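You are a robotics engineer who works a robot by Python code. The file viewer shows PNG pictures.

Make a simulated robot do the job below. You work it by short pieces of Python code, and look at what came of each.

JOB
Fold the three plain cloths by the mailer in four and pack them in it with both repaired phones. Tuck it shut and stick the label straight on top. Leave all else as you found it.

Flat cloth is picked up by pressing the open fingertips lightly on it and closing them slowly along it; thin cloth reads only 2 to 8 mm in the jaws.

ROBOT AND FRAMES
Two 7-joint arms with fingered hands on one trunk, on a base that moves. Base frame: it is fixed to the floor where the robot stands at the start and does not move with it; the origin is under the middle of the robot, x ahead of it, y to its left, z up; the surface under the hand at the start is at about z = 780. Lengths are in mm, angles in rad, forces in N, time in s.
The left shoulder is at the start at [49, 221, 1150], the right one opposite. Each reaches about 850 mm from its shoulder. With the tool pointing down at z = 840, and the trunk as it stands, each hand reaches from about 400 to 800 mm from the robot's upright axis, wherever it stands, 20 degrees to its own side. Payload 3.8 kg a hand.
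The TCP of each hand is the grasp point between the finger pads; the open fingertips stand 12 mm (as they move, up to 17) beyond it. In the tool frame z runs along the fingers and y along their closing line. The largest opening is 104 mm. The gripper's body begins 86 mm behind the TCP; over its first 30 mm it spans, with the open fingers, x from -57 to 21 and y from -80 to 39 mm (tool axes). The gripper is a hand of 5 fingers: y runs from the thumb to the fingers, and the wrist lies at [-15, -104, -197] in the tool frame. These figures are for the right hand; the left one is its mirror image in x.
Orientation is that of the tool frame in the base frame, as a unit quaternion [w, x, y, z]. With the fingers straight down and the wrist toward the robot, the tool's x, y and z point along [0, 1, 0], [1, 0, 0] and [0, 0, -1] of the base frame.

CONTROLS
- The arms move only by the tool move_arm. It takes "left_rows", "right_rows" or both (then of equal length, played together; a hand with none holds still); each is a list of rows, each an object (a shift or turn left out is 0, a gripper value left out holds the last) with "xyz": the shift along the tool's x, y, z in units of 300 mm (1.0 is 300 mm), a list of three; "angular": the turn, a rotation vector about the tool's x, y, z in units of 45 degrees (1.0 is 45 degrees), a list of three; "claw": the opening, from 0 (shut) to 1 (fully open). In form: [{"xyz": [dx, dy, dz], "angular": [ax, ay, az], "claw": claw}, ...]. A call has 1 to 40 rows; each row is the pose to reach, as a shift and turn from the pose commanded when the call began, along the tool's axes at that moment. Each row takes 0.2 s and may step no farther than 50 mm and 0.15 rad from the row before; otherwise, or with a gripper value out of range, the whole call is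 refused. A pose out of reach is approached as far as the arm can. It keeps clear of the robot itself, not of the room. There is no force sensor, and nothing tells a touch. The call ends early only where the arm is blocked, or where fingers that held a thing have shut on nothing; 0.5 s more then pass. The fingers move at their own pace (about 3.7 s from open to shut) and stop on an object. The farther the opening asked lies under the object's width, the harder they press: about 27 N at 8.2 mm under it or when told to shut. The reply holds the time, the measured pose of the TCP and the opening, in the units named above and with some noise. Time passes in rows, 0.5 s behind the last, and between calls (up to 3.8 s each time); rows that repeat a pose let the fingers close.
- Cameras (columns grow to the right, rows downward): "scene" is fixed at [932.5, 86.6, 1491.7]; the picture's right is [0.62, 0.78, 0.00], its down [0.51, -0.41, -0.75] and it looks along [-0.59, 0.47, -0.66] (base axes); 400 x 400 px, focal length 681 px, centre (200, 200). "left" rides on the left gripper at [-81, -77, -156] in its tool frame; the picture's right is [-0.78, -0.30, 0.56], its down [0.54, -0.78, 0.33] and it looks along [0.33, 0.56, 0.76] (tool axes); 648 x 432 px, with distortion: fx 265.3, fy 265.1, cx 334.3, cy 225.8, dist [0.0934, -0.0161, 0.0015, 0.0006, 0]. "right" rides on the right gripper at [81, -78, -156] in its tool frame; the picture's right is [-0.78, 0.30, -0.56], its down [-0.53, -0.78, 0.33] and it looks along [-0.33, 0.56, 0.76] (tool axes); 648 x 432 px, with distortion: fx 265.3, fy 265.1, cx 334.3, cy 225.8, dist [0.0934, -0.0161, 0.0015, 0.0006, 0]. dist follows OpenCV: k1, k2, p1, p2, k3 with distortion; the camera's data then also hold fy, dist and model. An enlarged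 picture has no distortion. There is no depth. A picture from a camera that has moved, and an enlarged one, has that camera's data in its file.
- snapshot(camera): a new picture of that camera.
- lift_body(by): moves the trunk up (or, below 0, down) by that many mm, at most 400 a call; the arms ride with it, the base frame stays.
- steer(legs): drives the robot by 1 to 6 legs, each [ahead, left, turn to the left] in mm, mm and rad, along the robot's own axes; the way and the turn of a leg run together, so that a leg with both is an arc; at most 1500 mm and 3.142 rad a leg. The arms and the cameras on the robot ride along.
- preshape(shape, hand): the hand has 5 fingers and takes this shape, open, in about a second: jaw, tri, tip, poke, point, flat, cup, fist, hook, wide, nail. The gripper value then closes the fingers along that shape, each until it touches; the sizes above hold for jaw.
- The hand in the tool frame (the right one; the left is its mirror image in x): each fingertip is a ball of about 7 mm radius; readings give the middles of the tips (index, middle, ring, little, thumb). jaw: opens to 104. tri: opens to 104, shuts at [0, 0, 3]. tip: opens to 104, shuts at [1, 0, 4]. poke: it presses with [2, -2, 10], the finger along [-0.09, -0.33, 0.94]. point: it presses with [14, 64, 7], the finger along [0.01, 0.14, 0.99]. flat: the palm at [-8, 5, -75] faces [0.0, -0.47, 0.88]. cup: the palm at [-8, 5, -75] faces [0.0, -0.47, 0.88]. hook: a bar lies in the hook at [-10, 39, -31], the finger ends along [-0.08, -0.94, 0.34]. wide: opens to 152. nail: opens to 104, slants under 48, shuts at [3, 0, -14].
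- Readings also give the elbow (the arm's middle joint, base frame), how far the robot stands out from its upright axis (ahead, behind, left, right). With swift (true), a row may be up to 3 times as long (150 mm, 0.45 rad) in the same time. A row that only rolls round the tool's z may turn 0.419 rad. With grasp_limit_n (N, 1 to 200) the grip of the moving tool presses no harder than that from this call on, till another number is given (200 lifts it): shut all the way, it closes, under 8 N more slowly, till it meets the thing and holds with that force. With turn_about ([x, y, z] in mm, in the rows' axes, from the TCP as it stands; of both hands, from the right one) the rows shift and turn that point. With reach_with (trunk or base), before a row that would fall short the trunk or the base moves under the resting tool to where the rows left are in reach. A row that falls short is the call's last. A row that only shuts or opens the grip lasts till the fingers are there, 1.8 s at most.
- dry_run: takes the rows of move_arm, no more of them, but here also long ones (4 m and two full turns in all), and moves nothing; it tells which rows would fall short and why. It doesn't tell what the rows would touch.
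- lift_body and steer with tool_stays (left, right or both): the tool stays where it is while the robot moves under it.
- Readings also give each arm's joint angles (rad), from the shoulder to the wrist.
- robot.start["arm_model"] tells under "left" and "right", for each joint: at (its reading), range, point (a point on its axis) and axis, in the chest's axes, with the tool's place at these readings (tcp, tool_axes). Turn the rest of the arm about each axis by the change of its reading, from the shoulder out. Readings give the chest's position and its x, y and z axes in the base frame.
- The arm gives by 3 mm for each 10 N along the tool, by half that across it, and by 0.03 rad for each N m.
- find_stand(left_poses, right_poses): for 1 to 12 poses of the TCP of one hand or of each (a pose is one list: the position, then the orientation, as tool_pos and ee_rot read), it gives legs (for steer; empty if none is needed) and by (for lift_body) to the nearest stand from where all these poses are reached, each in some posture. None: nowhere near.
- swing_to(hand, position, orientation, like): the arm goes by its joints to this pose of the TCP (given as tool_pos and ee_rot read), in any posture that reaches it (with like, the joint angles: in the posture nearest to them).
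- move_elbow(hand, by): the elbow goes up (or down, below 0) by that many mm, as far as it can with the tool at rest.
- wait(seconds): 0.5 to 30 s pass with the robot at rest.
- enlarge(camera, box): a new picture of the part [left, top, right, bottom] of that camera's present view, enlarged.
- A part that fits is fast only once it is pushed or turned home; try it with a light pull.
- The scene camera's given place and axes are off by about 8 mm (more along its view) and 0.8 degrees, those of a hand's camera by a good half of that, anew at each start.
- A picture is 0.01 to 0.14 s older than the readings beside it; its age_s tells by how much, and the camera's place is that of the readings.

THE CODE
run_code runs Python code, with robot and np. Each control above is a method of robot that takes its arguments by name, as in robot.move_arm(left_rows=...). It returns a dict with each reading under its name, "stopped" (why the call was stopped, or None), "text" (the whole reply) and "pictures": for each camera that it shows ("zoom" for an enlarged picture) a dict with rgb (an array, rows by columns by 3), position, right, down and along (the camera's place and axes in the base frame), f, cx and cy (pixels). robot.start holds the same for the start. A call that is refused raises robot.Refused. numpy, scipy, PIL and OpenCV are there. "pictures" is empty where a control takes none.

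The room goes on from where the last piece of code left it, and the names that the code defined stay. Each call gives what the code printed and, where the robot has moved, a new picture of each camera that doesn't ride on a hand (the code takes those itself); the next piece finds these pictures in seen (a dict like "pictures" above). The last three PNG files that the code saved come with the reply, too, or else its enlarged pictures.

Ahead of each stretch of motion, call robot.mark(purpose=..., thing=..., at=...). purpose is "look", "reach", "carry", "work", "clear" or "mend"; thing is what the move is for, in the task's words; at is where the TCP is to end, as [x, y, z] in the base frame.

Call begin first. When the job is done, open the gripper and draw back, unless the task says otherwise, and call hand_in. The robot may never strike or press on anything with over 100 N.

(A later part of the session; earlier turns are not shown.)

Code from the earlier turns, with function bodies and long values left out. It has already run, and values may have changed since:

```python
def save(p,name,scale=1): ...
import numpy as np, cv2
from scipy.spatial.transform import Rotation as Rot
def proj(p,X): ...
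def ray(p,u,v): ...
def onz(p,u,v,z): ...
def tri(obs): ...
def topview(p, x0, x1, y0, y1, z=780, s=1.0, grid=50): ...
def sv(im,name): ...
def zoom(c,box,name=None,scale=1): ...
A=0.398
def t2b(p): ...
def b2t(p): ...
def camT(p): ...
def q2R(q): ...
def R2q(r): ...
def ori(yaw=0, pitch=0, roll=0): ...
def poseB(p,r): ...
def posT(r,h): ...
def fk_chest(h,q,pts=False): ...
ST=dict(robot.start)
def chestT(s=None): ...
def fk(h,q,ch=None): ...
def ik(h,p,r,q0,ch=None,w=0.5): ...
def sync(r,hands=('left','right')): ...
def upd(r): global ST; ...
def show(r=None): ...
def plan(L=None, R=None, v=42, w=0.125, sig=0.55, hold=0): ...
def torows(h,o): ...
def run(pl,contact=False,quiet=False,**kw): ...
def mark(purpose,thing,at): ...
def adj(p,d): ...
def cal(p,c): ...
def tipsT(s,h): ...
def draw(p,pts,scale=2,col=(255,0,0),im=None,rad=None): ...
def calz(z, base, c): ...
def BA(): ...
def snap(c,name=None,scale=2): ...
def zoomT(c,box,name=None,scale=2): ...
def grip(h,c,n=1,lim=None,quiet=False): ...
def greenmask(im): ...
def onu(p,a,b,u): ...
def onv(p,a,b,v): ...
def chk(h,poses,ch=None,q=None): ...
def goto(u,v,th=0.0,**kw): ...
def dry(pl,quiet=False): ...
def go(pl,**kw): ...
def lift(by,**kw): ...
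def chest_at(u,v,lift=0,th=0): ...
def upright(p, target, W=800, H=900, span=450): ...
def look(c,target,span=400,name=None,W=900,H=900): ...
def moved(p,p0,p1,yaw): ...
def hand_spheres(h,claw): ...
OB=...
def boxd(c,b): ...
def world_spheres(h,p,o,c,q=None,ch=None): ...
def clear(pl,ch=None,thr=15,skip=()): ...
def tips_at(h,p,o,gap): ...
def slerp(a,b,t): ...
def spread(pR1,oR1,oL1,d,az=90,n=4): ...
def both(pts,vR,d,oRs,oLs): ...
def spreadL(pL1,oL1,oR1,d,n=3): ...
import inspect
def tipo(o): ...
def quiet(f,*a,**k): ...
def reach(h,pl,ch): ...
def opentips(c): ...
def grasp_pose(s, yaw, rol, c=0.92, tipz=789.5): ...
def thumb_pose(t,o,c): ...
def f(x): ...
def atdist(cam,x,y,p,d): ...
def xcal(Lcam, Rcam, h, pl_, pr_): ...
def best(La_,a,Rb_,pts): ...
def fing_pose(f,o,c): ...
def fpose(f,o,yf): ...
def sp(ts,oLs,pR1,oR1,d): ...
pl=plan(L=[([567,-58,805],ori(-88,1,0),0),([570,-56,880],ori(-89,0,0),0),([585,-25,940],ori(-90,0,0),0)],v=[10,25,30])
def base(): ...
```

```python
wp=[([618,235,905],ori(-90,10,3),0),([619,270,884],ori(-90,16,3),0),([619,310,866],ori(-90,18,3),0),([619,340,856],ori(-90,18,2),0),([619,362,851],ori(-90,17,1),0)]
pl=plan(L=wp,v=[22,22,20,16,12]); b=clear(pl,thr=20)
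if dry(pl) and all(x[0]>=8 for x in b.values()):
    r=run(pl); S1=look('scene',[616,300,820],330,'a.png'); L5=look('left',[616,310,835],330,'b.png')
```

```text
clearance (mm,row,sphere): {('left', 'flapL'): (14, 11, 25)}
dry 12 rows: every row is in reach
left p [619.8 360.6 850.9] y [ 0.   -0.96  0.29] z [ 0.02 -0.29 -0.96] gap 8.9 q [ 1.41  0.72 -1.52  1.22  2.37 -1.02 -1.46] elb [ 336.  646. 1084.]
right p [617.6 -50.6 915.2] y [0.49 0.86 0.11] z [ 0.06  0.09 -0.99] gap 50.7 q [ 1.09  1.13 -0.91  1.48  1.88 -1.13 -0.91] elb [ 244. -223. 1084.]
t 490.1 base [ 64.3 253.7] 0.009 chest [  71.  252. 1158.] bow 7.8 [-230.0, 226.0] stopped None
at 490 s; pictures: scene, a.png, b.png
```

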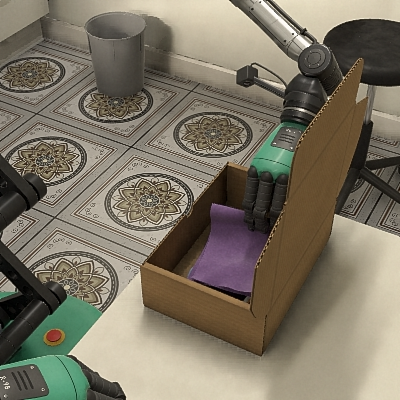

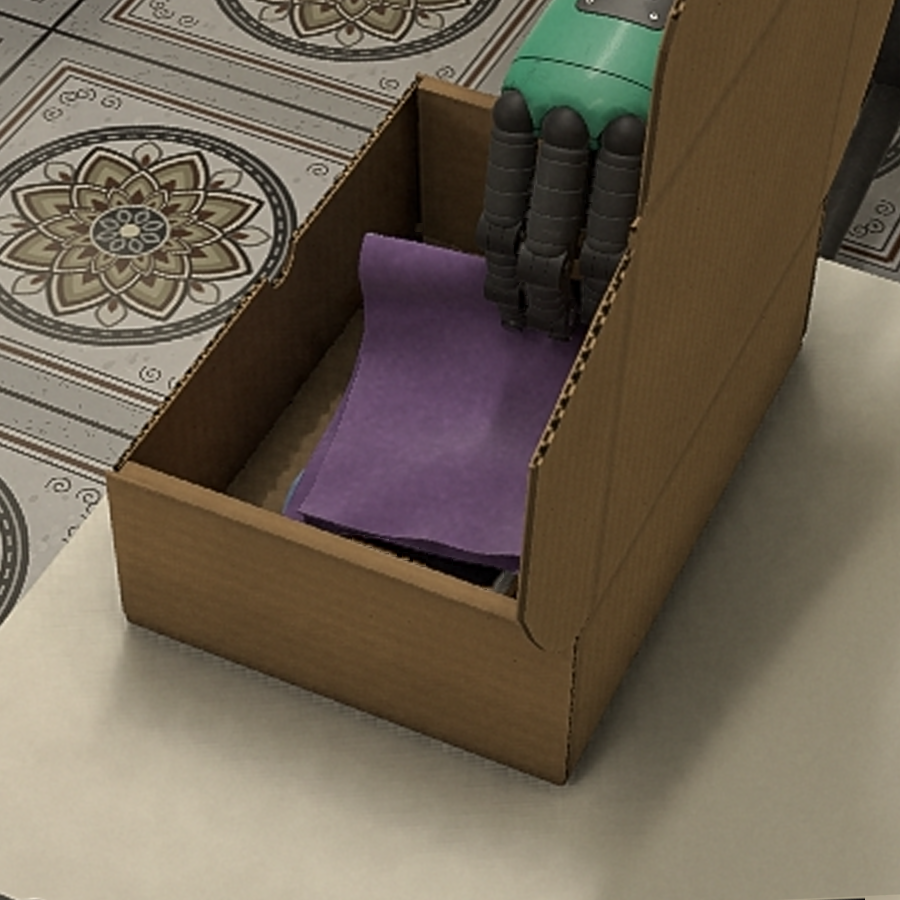

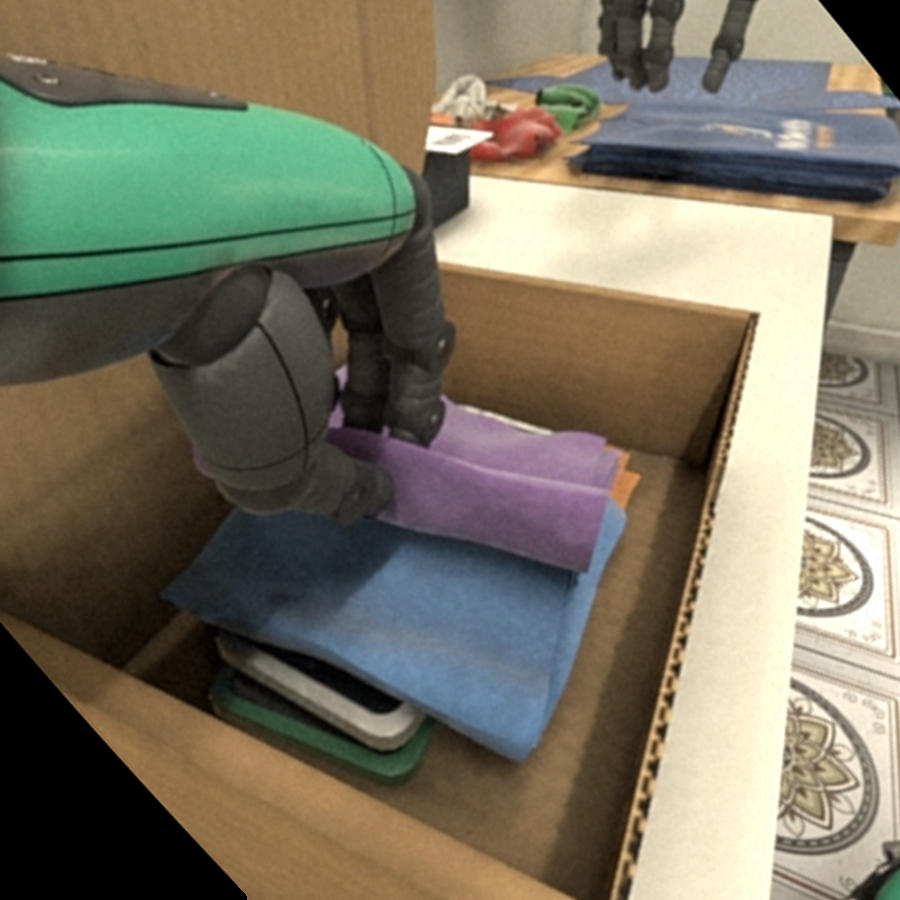

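```python
pl=plan(L=[([619,364,846],ori(-90,16,0),0,1)],v=8); r=go(pl,quiet=True)
mark('clear','purple cloth',[600,400,935])
pl=plan(L=[([619,367,846],None,0.2,4),([619,380,852],ori(-90,12,0),0.22,2),([617,386,866],ori(-90,10,1),0.25,2),([610,388,900],ori(-86,8,2),0.3),([595,392,935],ori(-75,5,0),0.35)],v=[8,8,10,25,30]); b=clear(pl,thr=20)
if dry(pl) and all(x[0]>=4 for x in b.values()):
    r=run(pl)
    S1=look('scene',[616,300,820],330,'a.png'); L5=look('left',[616,320,830],330,'b.png')
    Lz=snap('left'); sv(topview(Lz,510,720,200,460,z=832,s=3.5),'c.png')
```

```text
clearance (mm,row,sphere): {('left', 'flapL'): (10, 0, 25)}
dry 13 rows: every row is in reach
left p [595.3 392.  935.4] y [ 0.25 -0.96  0.09] z [ 0.02 -0.08 -1.  ] gap 34.0 q [ 1.7   0.94 -1.65  1.62  2.08 -0.94 -0.83] elb [ 304.  694. 1149.]
right p [617.7 -50.7 915.2] y [0.49 0.86 0.11] z [ 0.06  0.09 -0.99] gap 50.7 q [ 1.09  1.13 -0.91  1.48  1.88 -1.13 -0.91] elb [ 244. -223. 1084.]
t 495.2 base [ 64.3 253.7] 0.009 chest [  72.  252. 1157.] bow 7.8 [-230.0, 226.0] stopped None
at 495 s; pictures: scene, a.png, b.png, c.png
```

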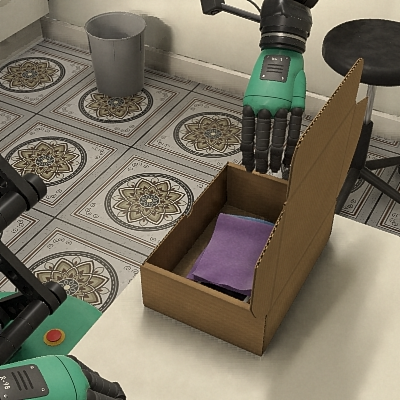

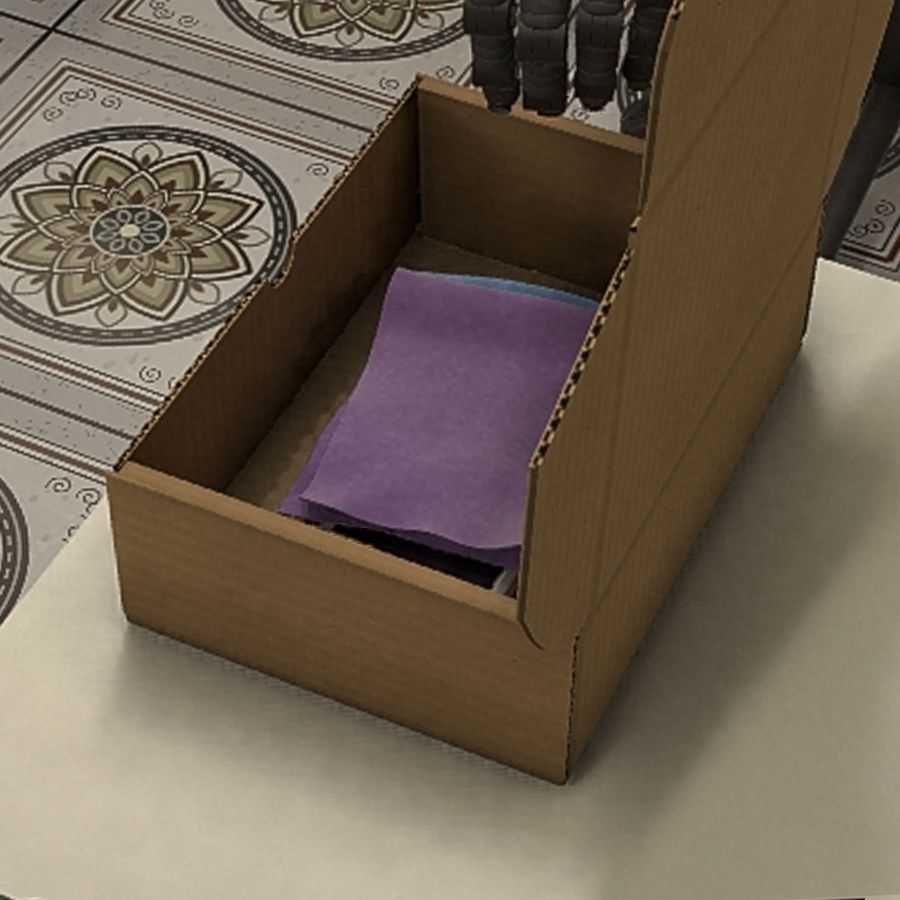

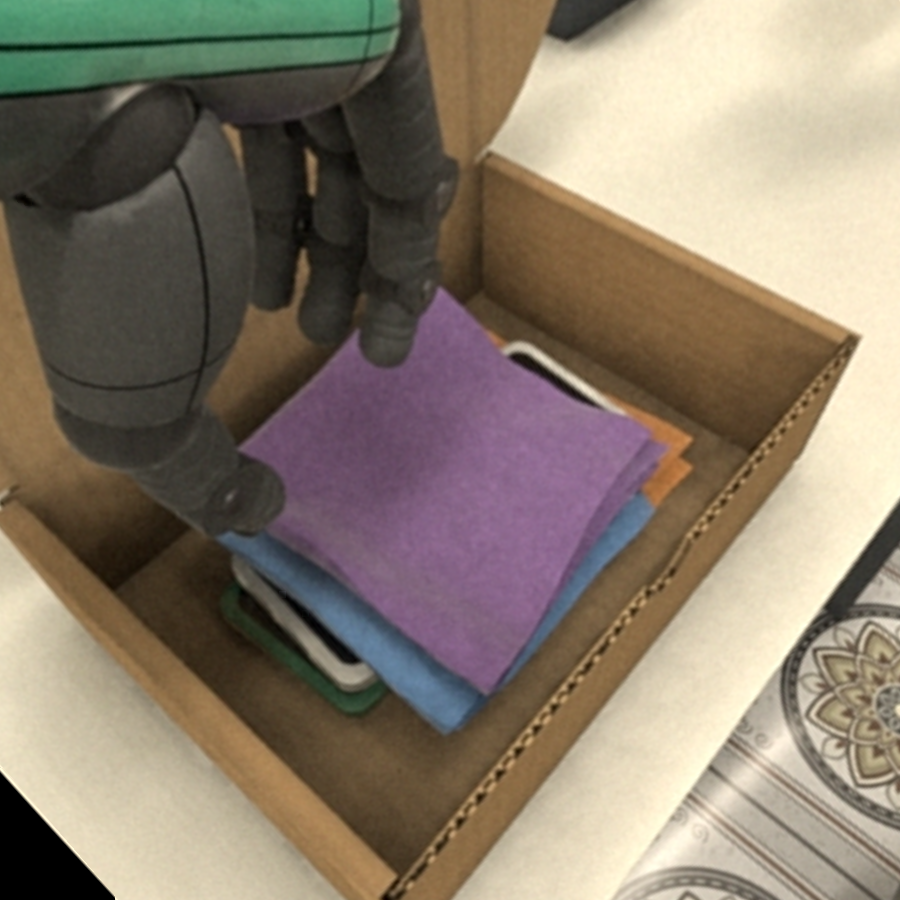

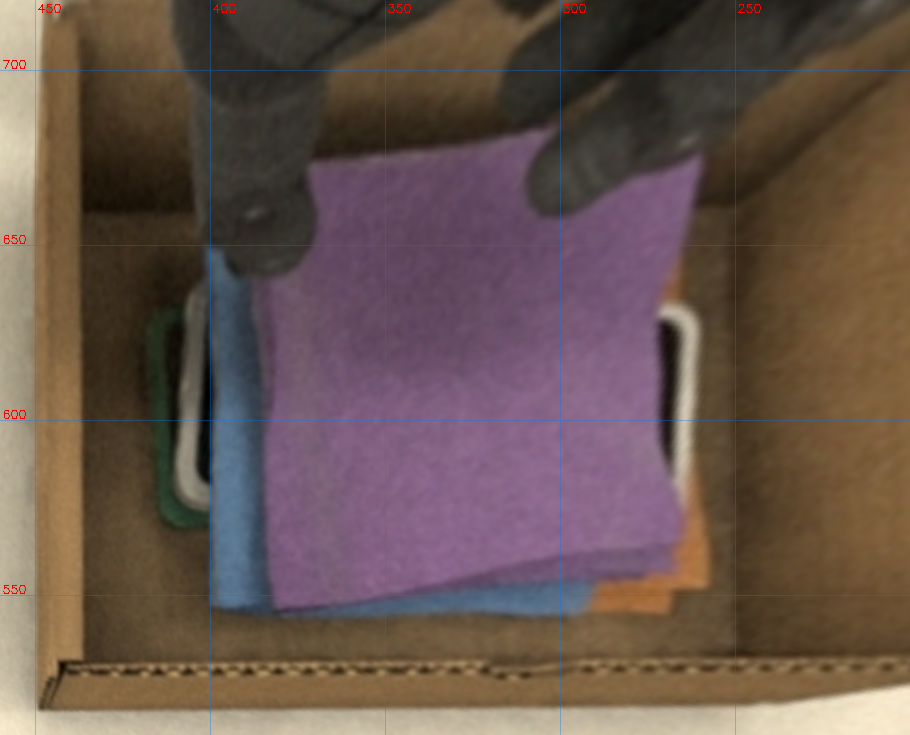

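```python
Sl=look('scene',[680,330,960],420,'a.png'); Ll=snap('left','b.png'); Rl=look('right',[700,220,900],300,'c.png')
```

```text
at 495 s; pictures: a.png, b.png, c.png
```

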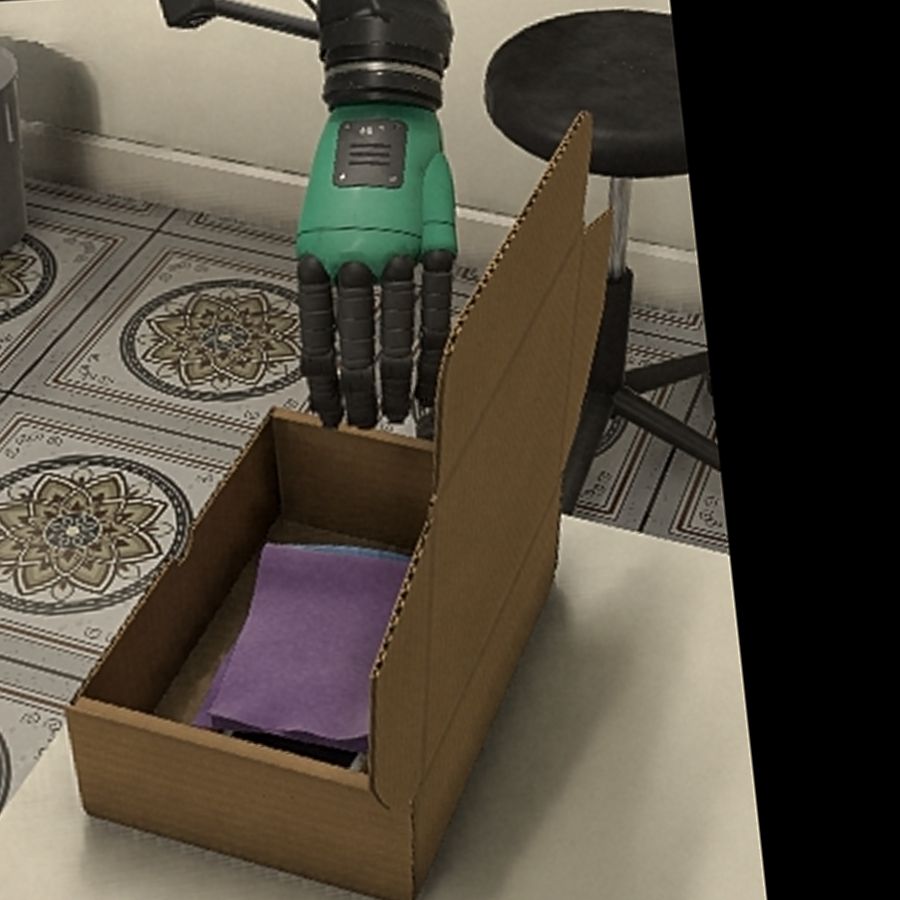

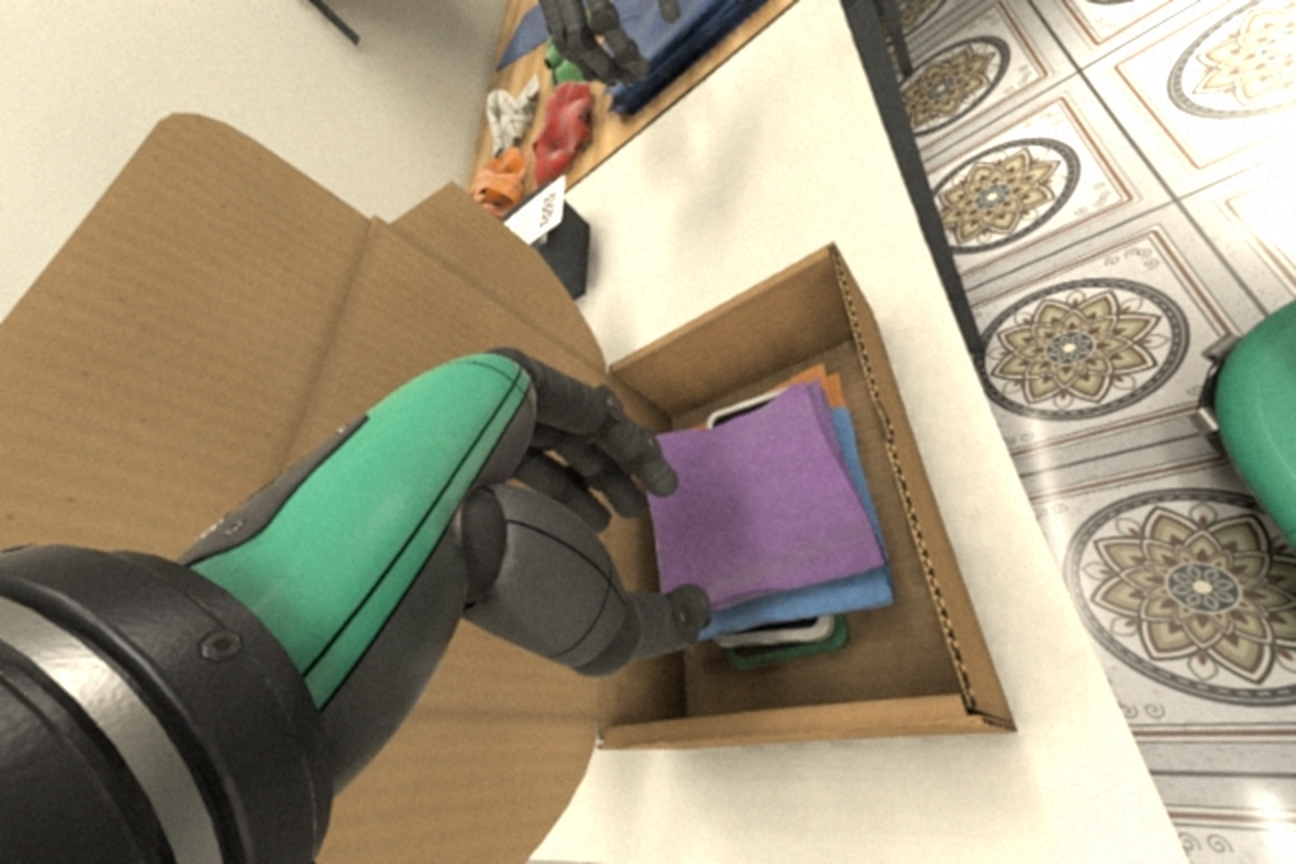

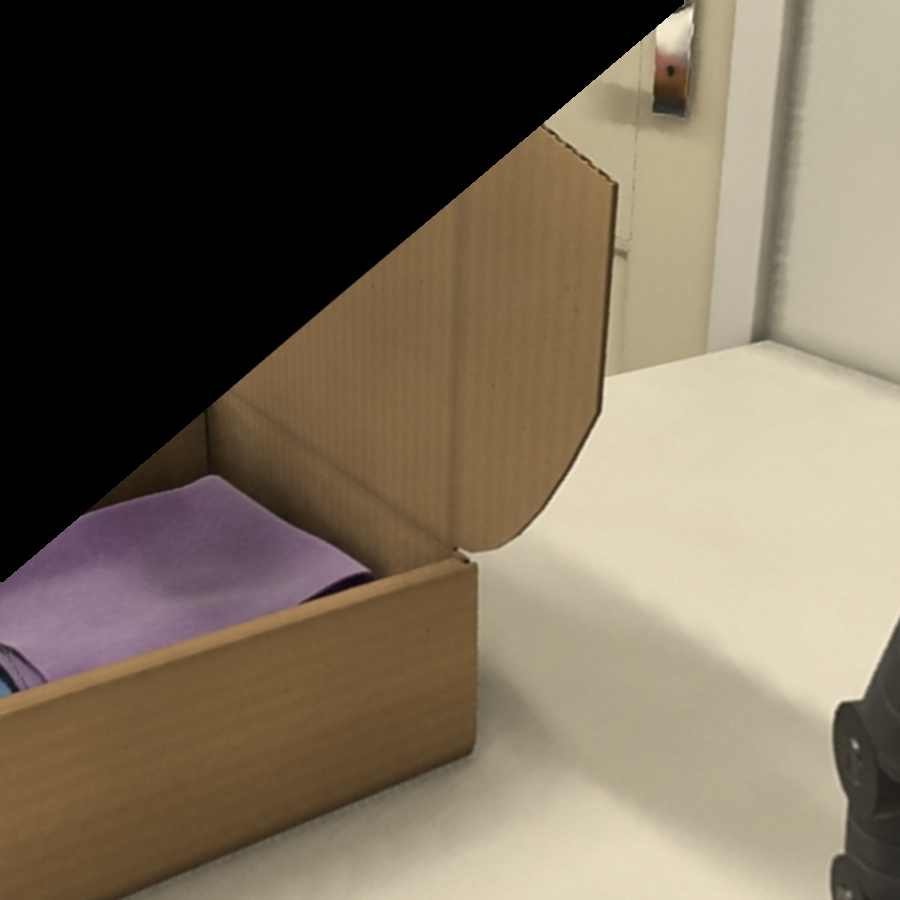

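```python
h2=lambda x,y:(Ll,x/2,y/2)
P={'FR rim':[h2(833,243),(Sl,66,708)],'FL rim':[h2(975,735),(Sl,274,408)],'BR rim':[h2(609,368),(Sl,412,800),(Rl,476,563)],
   'crease R':[h2(374,216),(Sl,433,497)],'flapR top outer':[h2(452,182),(Sl,374,673),(Rl,617,183)],'flapR top outer LR':[h2(452,182),(Rl,617,183)],'tuck top R':[h2(176,108),(Sl,446,338)]}
for k_,v_ in P.items(): X,e=tri(v_); print(k_,X.round(1),e.round(1))
for n_,xy in dict(FR=(833,243),FLin=(968,712),FLout=(975,735),BR=(609,368),BL=(600,747),BLin=(606,728)).items(): print(n_,onz(Ll,xy[0]/2,xy[1]/2,858).round(1))
print('right cam BR table',onz(Rl,474,752,783).round(1), 'rim',onv(Rl,476,563,onz(Rl,474,752,783)[1]).round(1))
print('floor corners',[onz(Ll,x/2,y/2,782).round(1) for x,y in[(671,420),(853,340)]], 'outer front-left on table',onz(Ll,1015/2,730/2,778).round(1))
```

```text
FR rim [528.  204.5 859.8] [3.3 3.3]
FL rim [528.6 452.4 855.8] [2. 2.]
BR rim [701.4 206.4 859.6] [4.8 3.1 3.1]
crease R [ 707.2  219.1 1026.5] [4.2 4.2]
flapR top outer [707.6 151.1 996.4] [4.6 3.6 2.1]
flapR top outer LR [705.  149.  996.6] [2.6 2.6]
tuck top R [ 709.8  231.8 1095.5] [2.9 2.9]
FR [525.4 200.3 858. ]
FLin [526.4 444.7 858. ]
FLout [526.5 451.4 858. ]
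BR [696.9 205.5 858. ]
BL [693.6 448.4 858. ]
BLin [690.1 440.7 858. ]
right cam BR table [703.3 208.7 783. ] rim [703.4 208.7 861.5]
floor corners [array([694.4, 212.4, 782. ]), array([541.1, 210.5, 782. ])] outer front-left on table [523.4 446.2 778. ]
at 495 s; pictures: none, as the robot has not moved
```

```python
LF={'right':dict(H=np.array([702.,861.]),vc=221.,sg=-1),'left':dict(H=np.array([694.5,857.]),vc=438.5,sg=1)}
def lidpt(h,th,s,n,w):
    F=LF[h]; t=np.radians(th); uz=F['H']+s*np.array([-np.cos(t),np.sin(t)])+n*np.array([-np.sin(t),-np.cos(t)])
    return np.array([uz[0],F['vc']+F['sg']*w,uz[1]])
def side_pose(h,th,s,n,w,c,yaw=0,roll=68,follow=1.0):
    sg=LF[h]['sg']; o=Rot.from_euler('y',-(92-th)*follow,degrees=True)*ori(-sg*yaw,0,-sg*roll)
    return (lidpt(h,th,s,n,w)-o.apply([0,-(52*c+7.5),3]),o,c)
OB.update({'lid':([694,219,858],[712,442,1098]),'flapR':([700,150,863],[712,221,1015]),'flapL':([692,438,860],[704,507,1012])})
c0=0.42
Rw=[([670,50,945],ori(30,3,35),c0),side_pose('right',92,100,-16,92,c0)]
Lw=[([610,495,965],ori(-42,2,-30),c0),([680,555,968],ori(-12,0,-58),c0),side_pose('left',92,100,-16,92,c0)]
Rw=[Rw[0],(0.5*(np.array(Rw[0][0])+Rw[1][0]),ori(12,1,55),c0),Rw[1]]
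print(Rw[-1][0],Lw[-1][0])
mark('reach','mailer dust flaps',Lw[-1][0])
pl=plan(L=Lw,R=Rw,v=[42,40,28],w=0.135); b=clear(pl,thr=25)
ok=dry(pl)
for h,wp in (('left',Lw),('right',Rw)):
    chk(h,[w[:2] for w in wp]+[side_pose(h,92,100,-15,46,c0)[:2],side_pose(h,92,100,48,-3,c0,15)[:2],side_pose(h,70,100,48,-3,c0,15)[:2],side_pose(h,48,100,48,-3,c0,15)[:2]])
```

```text
[750.82 126.22 961.5 ] [743.32 533.28 957.5 ]
clearance (mm,row,sphere): {('left', 'lid'): (11, 3, 14), ('left', 'flapL'): (-3, 6, 14), ('right', 'flapR'): (14, 15, 16)}
dry 16 rows: every row is in reach
left [610 495 965] err 0.0 0.0 q [ 1.69  1.04 -1.63  1.32  2.36 -1.13 -0.5 ] elb [ 280.  712. 1148.] wr [ 603.  652. 1125.]
left [680 555 968] err 0.0 0.0 q [ 1.5   0.97 -1.52  0.92  2.72 -1.09 -0.32] elb [ 293.  699. 1115.] wr [ 614.  748. 1060.]
left [743. 533. 958.] err 0.0 0.0 q [ 1.4   0.8  -1.43  0.73  2.83 -0.95 -0.28] elb [ 322.  664. 1088.] wr [ 639.  722. 1017.]
left [742. 487. 958.] err 0.0 0.0 q [ 1.4   0.83 -1.44  0.92  2.82 -0.79 -0.23] elb [ 316.  671. 1089.] wr [ 638.  676. 1018.]
left [679. 431. 960.] err 0.0 0.0 q [ 1.39  0.87 -1.46  1.1   2.8  -0.9  -0.27] elb [ 308.  680. 1091.] wr [ 627.  640. 1020.]
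left [642. 431. 946.] err 0.0 0.0 q [ 1.04  1.   -1.11  1.36  2.83 -0.77 -0.72] elb [ 256.  707. 1052.] wr [571. 640. 983.]
left [612. 431. 920.] err 0.0 0.0 q [ 0.62  0.93 -0.69  1.43  2.83 -0.83 -1.2 ] elb [216. 698. 996.] wr [533. 640. 927.]
right [670  50 945] err 0.0 0.0 q [ 1.24  0.84 -0.97  1.2   1.94 -1.13 -0.21] elb [ 311. -169. 1071.] wr [ 636. -115. 1092.]
right [710.  88. 953.] err 0.0 0.0 q [ 1.16  0.77 -0.93  1.14  2.05 -0.92  0.05] elb [ 317. -153. 1049.] wr [ 642. -100. 1052.]
right [751. 126. 962.] err 0.0 0.0 q [ 1.11  0.67 -0.9   1.12  2.09 -0.67  0.2 ] elb [ 325. -132. 1030.] wr [ 646.  -62. 1022.]
right [750. 172. 962.] err 0.0 0.0 q [ 1.13  0.63 -0.97  1.17  2.02 -0.58  0.3 ] elb [ 333. -120. 1030.] wr [ 645.  -16. 1022.]
right [687. 229. 964.] err 0.0 0.0 q [ 1.1   0.6  -0.96  1.25  2.08 -0.74  0.2 ] elb [ 333. -113. 1022.] wr [ 635.   20. 1024.]
right [649. 229. 950.] err 0.0 0.0 q [ 0.83  0.66 -0.77  1.5   2.09 -0.57 -0.22] elb [ 285. -130.  977.] wr [579.  20. 987.]
right [620. 229. 924.] err 0.0 0.0 q [ 0.52  0.53 -0.5   1.57  2.16 -0.62 -0.83] elb [ 235. -103.  921.] wr [540.  20. 931.]
at 495 s; pictures: scene
```

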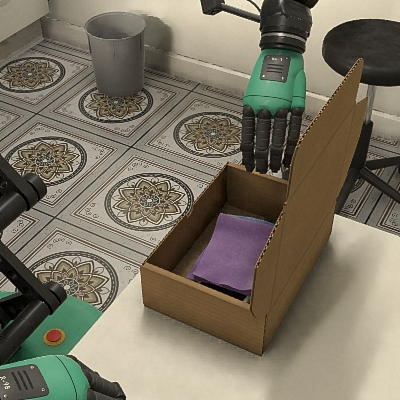

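```python
RL=60
Rw=[([665,35,945],ori(34,3,28),c0),([712,88,955],ori(14,1,48),c0),side_pose('right',92,100,-16,92,c0,0,RL)]
Lw=[([585,500,962],ori(-48,2,-24),c0),([660,565,968],ori(-16,0,-48),c0),side_pose('left',92,100,-16,92,c0,0,RL)]
Lw.insert(2,([725,552,962],ori(-4,0,-57),c0)); Rw.insert(2,([738,110,959],ori(4,0,57),c0))
pl=plan(L=Lw,R=Rw,v=[42,40,32,20],w=0.135); b=clear(pl,thr=25)
if dry(pl) and all(x[0]>=8 for x in b.values()):
    r=run(pl); Ld=look('left',[700,470,950],300,'a.png'); Rd=look('right',[707,190,950],300,'b.png')
```

```text
clearance (mm,row,sphere): {('left', 'flapL'): (16, 5, 14), ('right', 'flapR'): (14, 14, 16)}
dry 15 rows: every row is in reach
left p [743.1 533.1 958.1] y [ 1. -0.  0.] z [ 0.   -0.87 -0.5 ] gap 41.8 q [ 1.35  0.83 -1.23  0.84  2.48 -0.9  -0.14] elb [ 314.  672. 1086.]
right p [751.  124.6 962.1] y [ 1.   -0.01  0.  ] z [ 0.01  0.87 -0.5 ] gap 44.4 q [ 1.16  0.7  -0.95  1.17  1.9  -0.68  0.34] elb [ 326. -137. 1043.]
t 498.8 base [ 64.3 253.7] 0.009 chest [  71.  252. 1158.] bow 7.8 [-230.0, 226.0] stopped None
at 499 s; pictures: scene, a.png, b.png
```

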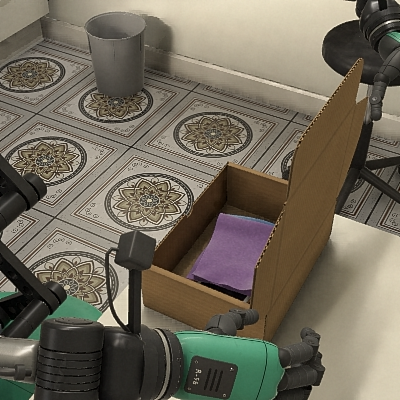

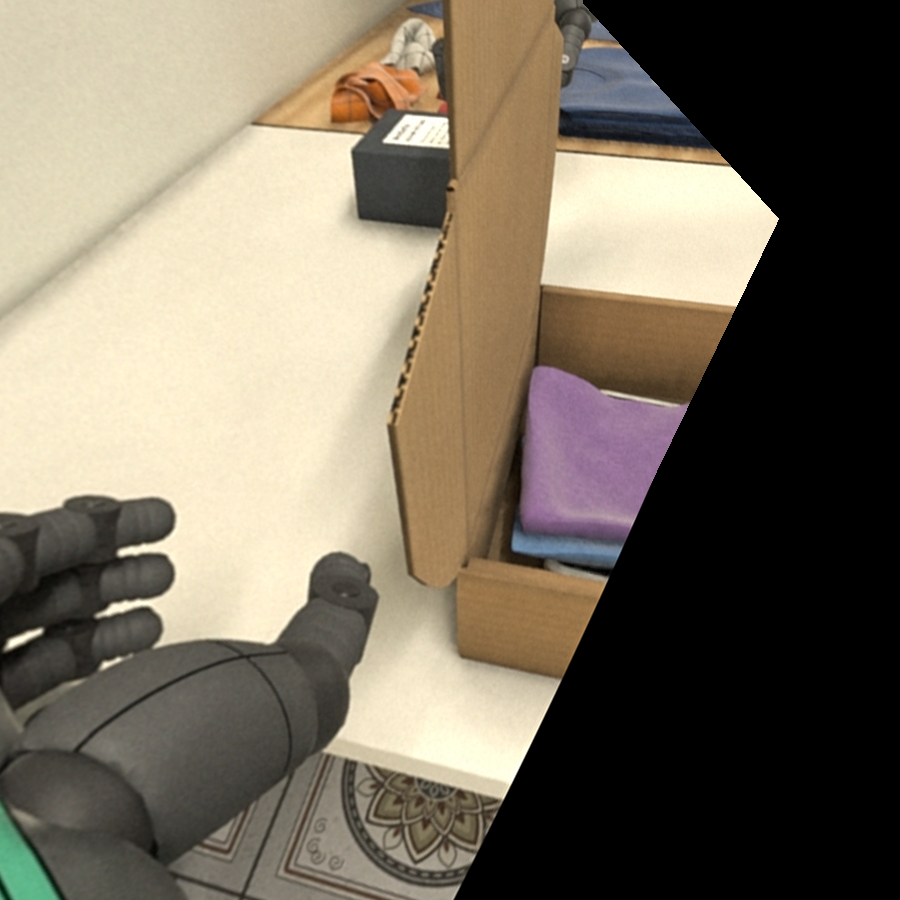

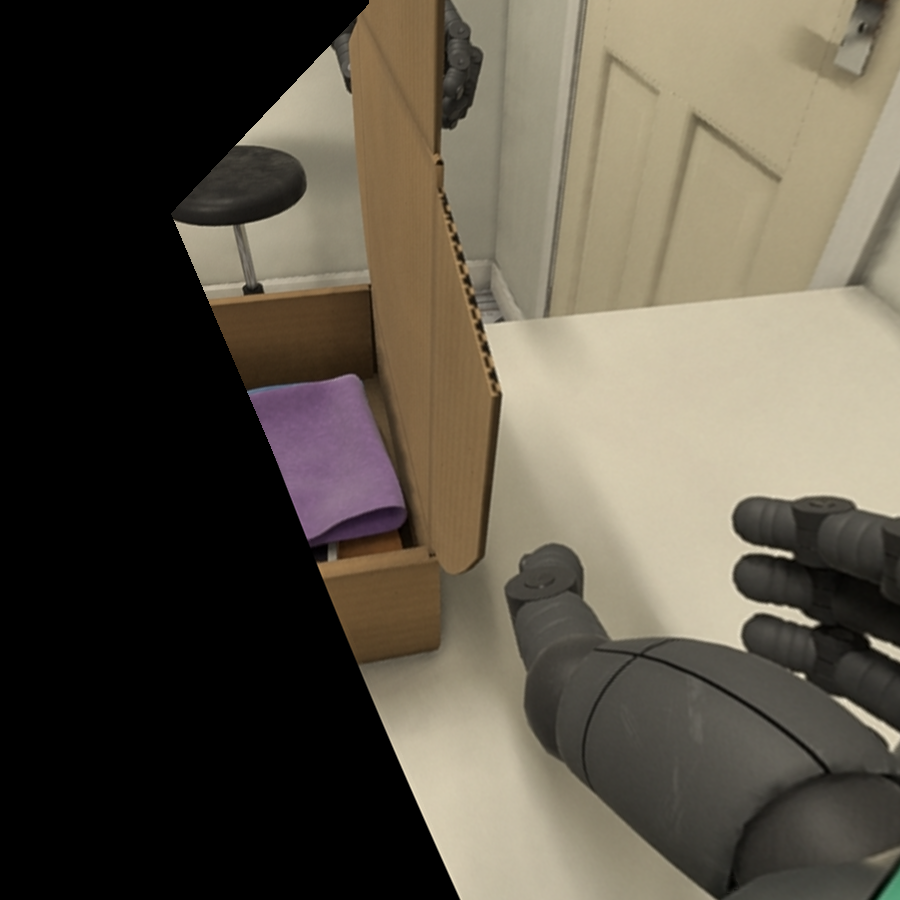

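```python
import inspect
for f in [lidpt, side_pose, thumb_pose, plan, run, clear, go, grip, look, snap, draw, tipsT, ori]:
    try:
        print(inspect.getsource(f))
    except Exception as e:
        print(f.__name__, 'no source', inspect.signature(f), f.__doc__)
print(LF)
print(OB)
show()
snap('scene','s0'); snap('left','l0'); snap('right','r0')
```

```text
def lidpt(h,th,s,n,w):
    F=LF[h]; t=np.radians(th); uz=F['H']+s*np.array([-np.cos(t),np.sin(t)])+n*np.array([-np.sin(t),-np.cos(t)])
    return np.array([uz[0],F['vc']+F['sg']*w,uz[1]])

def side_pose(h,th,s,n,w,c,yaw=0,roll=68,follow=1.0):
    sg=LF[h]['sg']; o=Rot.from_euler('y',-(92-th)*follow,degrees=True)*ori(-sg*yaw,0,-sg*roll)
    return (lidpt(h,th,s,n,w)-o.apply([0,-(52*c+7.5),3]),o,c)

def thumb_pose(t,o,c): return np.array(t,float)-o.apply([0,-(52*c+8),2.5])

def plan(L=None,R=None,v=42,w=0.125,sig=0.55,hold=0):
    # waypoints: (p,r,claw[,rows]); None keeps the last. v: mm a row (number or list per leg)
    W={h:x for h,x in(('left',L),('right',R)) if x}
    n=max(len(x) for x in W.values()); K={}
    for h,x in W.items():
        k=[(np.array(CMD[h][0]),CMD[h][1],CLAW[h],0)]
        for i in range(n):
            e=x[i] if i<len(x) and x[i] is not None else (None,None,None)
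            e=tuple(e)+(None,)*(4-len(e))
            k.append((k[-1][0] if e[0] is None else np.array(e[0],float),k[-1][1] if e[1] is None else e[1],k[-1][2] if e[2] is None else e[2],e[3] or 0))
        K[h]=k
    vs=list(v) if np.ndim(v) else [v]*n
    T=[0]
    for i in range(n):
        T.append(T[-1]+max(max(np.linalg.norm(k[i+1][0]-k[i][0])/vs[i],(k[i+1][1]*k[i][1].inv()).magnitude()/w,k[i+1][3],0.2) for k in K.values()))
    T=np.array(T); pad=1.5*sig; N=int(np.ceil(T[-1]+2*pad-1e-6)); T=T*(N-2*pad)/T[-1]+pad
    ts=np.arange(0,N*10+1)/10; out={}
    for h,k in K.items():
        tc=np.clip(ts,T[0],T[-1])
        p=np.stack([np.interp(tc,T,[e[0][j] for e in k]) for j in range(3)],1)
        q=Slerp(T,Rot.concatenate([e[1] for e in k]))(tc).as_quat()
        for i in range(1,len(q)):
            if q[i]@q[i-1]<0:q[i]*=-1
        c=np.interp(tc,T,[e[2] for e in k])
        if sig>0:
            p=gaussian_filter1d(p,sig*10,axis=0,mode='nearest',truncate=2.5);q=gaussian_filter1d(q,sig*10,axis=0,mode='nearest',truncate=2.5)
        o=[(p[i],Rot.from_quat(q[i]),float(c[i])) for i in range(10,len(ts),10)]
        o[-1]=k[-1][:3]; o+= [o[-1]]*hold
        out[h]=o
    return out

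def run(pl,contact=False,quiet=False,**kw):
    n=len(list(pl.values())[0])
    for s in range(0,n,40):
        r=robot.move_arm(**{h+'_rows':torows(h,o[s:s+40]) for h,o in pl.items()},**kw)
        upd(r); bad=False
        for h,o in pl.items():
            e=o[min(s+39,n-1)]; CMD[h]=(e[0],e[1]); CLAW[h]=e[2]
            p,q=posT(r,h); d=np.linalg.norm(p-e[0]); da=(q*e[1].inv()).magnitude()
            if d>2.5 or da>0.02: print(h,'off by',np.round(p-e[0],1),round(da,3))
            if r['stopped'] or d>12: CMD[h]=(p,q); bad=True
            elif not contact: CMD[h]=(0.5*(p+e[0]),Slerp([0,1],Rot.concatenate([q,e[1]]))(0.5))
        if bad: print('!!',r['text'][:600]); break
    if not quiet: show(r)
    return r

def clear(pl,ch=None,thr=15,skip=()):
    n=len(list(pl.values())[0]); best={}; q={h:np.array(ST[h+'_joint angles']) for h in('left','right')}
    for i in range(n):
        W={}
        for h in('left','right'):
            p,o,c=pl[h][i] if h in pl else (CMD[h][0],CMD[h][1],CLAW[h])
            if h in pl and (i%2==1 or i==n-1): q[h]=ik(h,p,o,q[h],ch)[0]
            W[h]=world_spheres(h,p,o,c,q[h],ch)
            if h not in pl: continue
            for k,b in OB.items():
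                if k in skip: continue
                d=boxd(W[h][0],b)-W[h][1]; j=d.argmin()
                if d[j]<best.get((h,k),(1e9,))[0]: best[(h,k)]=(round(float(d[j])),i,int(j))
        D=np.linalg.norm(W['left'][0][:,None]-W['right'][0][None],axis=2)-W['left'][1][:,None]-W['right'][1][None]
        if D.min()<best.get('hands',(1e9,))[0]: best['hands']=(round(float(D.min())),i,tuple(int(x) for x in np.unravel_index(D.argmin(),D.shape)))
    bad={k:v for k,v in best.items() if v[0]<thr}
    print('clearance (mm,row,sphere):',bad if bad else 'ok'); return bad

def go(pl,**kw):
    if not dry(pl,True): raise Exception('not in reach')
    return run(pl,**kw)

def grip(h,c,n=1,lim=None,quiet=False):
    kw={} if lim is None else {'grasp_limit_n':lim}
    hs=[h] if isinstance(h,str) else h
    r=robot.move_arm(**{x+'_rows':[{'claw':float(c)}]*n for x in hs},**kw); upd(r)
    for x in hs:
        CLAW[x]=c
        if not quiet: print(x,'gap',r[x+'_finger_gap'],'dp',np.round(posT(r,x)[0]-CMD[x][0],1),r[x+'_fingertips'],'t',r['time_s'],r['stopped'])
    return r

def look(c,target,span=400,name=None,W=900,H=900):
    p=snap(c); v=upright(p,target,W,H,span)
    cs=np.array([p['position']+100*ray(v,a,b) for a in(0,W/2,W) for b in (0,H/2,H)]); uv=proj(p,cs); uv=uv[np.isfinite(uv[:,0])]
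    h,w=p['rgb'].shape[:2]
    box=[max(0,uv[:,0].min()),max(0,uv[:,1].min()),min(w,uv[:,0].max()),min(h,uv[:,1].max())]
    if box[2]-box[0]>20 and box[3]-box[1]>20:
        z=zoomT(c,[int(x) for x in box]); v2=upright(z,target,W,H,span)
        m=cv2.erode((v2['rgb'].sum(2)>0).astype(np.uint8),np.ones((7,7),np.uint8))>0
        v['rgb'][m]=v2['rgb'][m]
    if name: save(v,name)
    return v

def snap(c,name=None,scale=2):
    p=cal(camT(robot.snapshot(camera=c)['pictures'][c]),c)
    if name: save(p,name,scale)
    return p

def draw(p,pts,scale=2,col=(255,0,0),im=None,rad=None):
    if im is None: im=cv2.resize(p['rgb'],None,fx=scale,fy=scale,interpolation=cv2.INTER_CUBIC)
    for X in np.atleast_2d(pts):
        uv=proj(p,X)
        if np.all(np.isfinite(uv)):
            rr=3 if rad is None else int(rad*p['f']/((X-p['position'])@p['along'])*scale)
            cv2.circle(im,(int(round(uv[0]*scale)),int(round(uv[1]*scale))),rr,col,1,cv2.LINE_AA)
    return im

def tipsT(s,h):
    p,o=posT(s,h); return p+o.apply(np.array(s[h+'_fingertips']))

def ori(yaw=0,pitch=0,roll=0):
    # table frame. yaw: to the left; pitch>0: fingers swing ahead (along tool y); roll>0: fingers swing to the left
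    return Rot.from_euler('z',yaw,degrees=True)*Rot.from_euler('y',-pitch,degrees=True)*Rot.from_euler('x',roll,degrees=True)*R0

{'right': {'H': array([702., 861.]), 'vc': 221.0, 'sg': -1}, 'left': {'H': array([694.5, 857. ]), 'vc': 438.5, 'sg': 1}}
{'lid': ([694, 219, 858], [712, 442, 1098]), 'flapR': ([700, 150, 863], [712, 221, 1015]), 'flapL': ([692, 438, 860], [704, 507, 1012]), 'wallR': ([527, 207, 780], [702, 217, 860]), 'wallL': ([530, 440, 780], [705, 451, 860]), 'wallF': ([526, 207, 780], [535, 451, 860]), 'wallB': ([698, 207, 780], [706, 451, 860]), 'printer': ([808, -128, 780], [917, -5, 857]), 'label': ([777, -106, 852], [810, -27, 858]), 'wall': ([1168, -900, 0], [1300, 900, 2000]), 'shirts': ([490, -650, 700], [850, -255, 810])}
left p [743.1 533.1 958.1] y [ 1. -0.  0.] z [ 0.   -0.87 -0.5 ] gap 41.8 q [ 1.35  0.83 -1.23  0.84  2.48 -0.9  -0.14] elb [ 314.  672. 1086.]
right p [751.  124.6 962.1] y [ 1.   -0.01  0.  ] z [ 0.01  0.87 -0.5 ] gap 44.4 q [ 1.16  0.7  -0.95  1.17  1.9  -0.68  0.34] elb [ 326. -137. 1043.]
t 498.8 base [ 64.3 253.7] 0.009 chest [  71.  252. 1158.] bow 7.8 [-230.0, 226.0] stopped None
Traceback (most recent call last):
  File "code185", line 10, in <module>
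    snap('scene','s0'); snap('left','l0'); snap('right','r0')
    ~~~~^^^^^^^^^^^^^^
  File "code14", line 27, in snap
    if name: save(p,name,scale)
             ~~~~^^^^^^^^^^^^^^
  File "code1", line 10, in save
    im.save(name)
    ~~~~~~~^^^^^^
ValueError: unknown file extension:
at 499 s; pictures: none, as the robot has not moved
```

```python
S0=look('scene',(680,330,900),600,'s0.png'); L0=snap('left','l0.png'); R0p=snap('right','r0.png')
```

```text
at 499 s; pictures: s0.png, l0.png, r0.png
```

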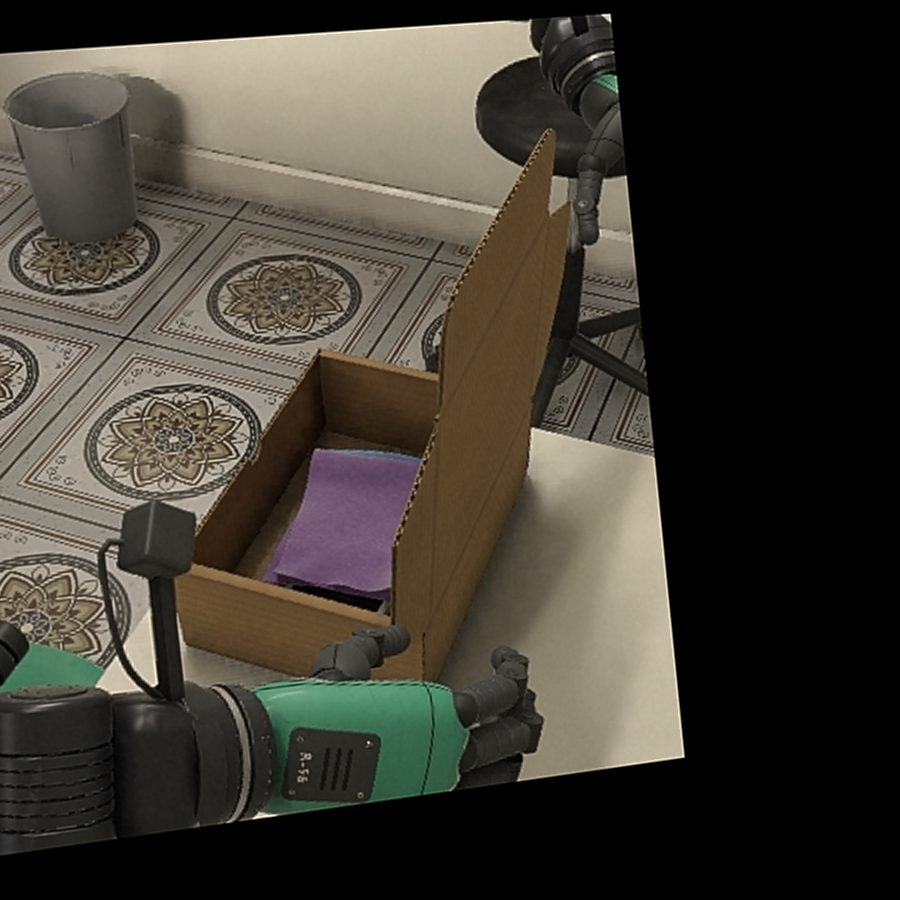

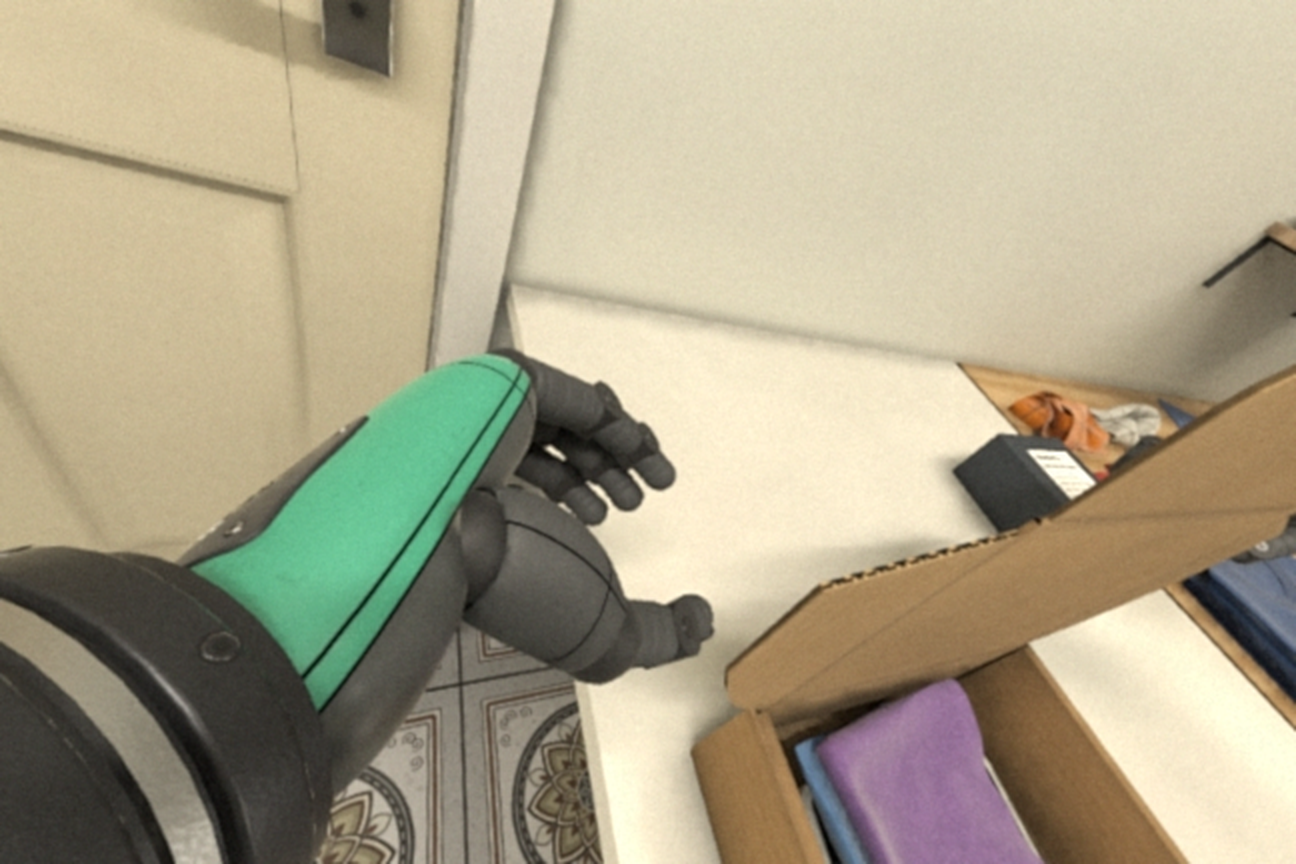

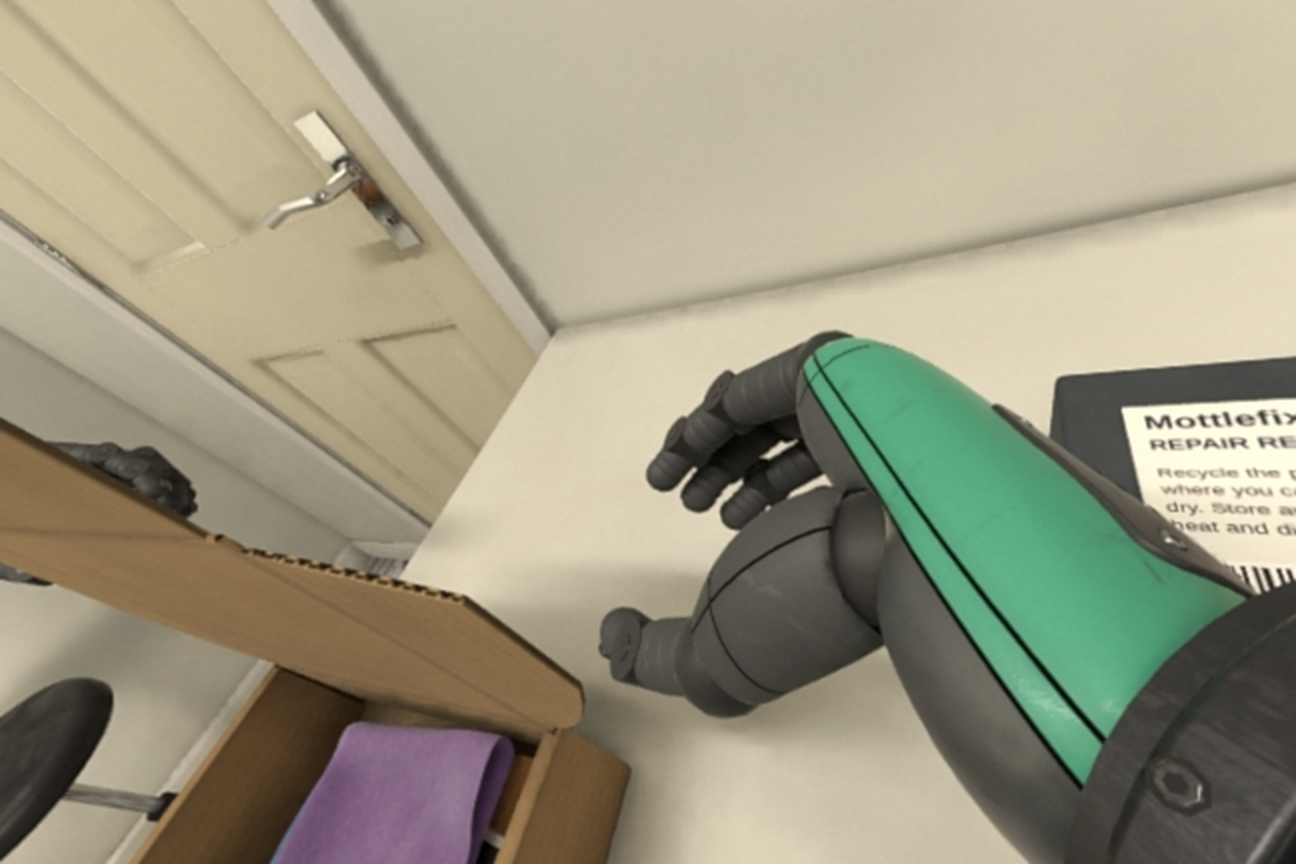

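```python
def rect_lid(cam,h,th,w0=-60,w1=100,s0=-20,s1=200,n=0,k=4):
    ws=np.arange(w0*k,w1*k)/k; ss=np.arange(s1*k,s0*k,-1)/k
    Wg,Sg=np.meshgrid(ws,ss)
    F=LF[h]; t=np.radians(th)
    U=F['H'][0]-Sg*np.cos(t)-n*np.sin(t); Z=F['H'][1]+Sg*np.sin(t)-n*np.cos(t); V=F['vc']+F['sg']*Wg
    uv=proj(cam,np.stack([U.ravel(),V.ravel(),Z.ravel()],1)); uv=np.nan_to_num(uv,nan=-1)
    im=cv2.remap(cam['rgb'],uv[:,0].reshape(U.shape).astype(np.float32),uv[:,1].reshape(U.shape).astype(np.float32),cv2.INTER_CUBIC)
    for w in range(w0,w1,20):
        cv2.line(im,((w-w0)*k,0),((w-w0)*k,12),(255,0,0),1); cv2.putText(im,str(w),((w-w0)*k+2,24),0,0.45,(255,0,0),1)
    for s in range(s0,s1,20):
        cv2.line(im,(0,(s1-s)*k),(12,(s1-s)*k),(255,0,0),1); cv2.putText(im,str(s),(14,(s1-s)*k+4),0,0.45,(255,0,0),1)
    return im
from PIL import Image
Image.fromarray(np.hstack([rect_lid(L0,'left',92),rect_lid(R0p,'right',92)])).save('rect.png')
Image.fromarray(np.hstack([rect_lid(S0,'right',92)])).save('rect2.png')
```

```text
at 499 s; pictures: rect.png, rect2.png
```

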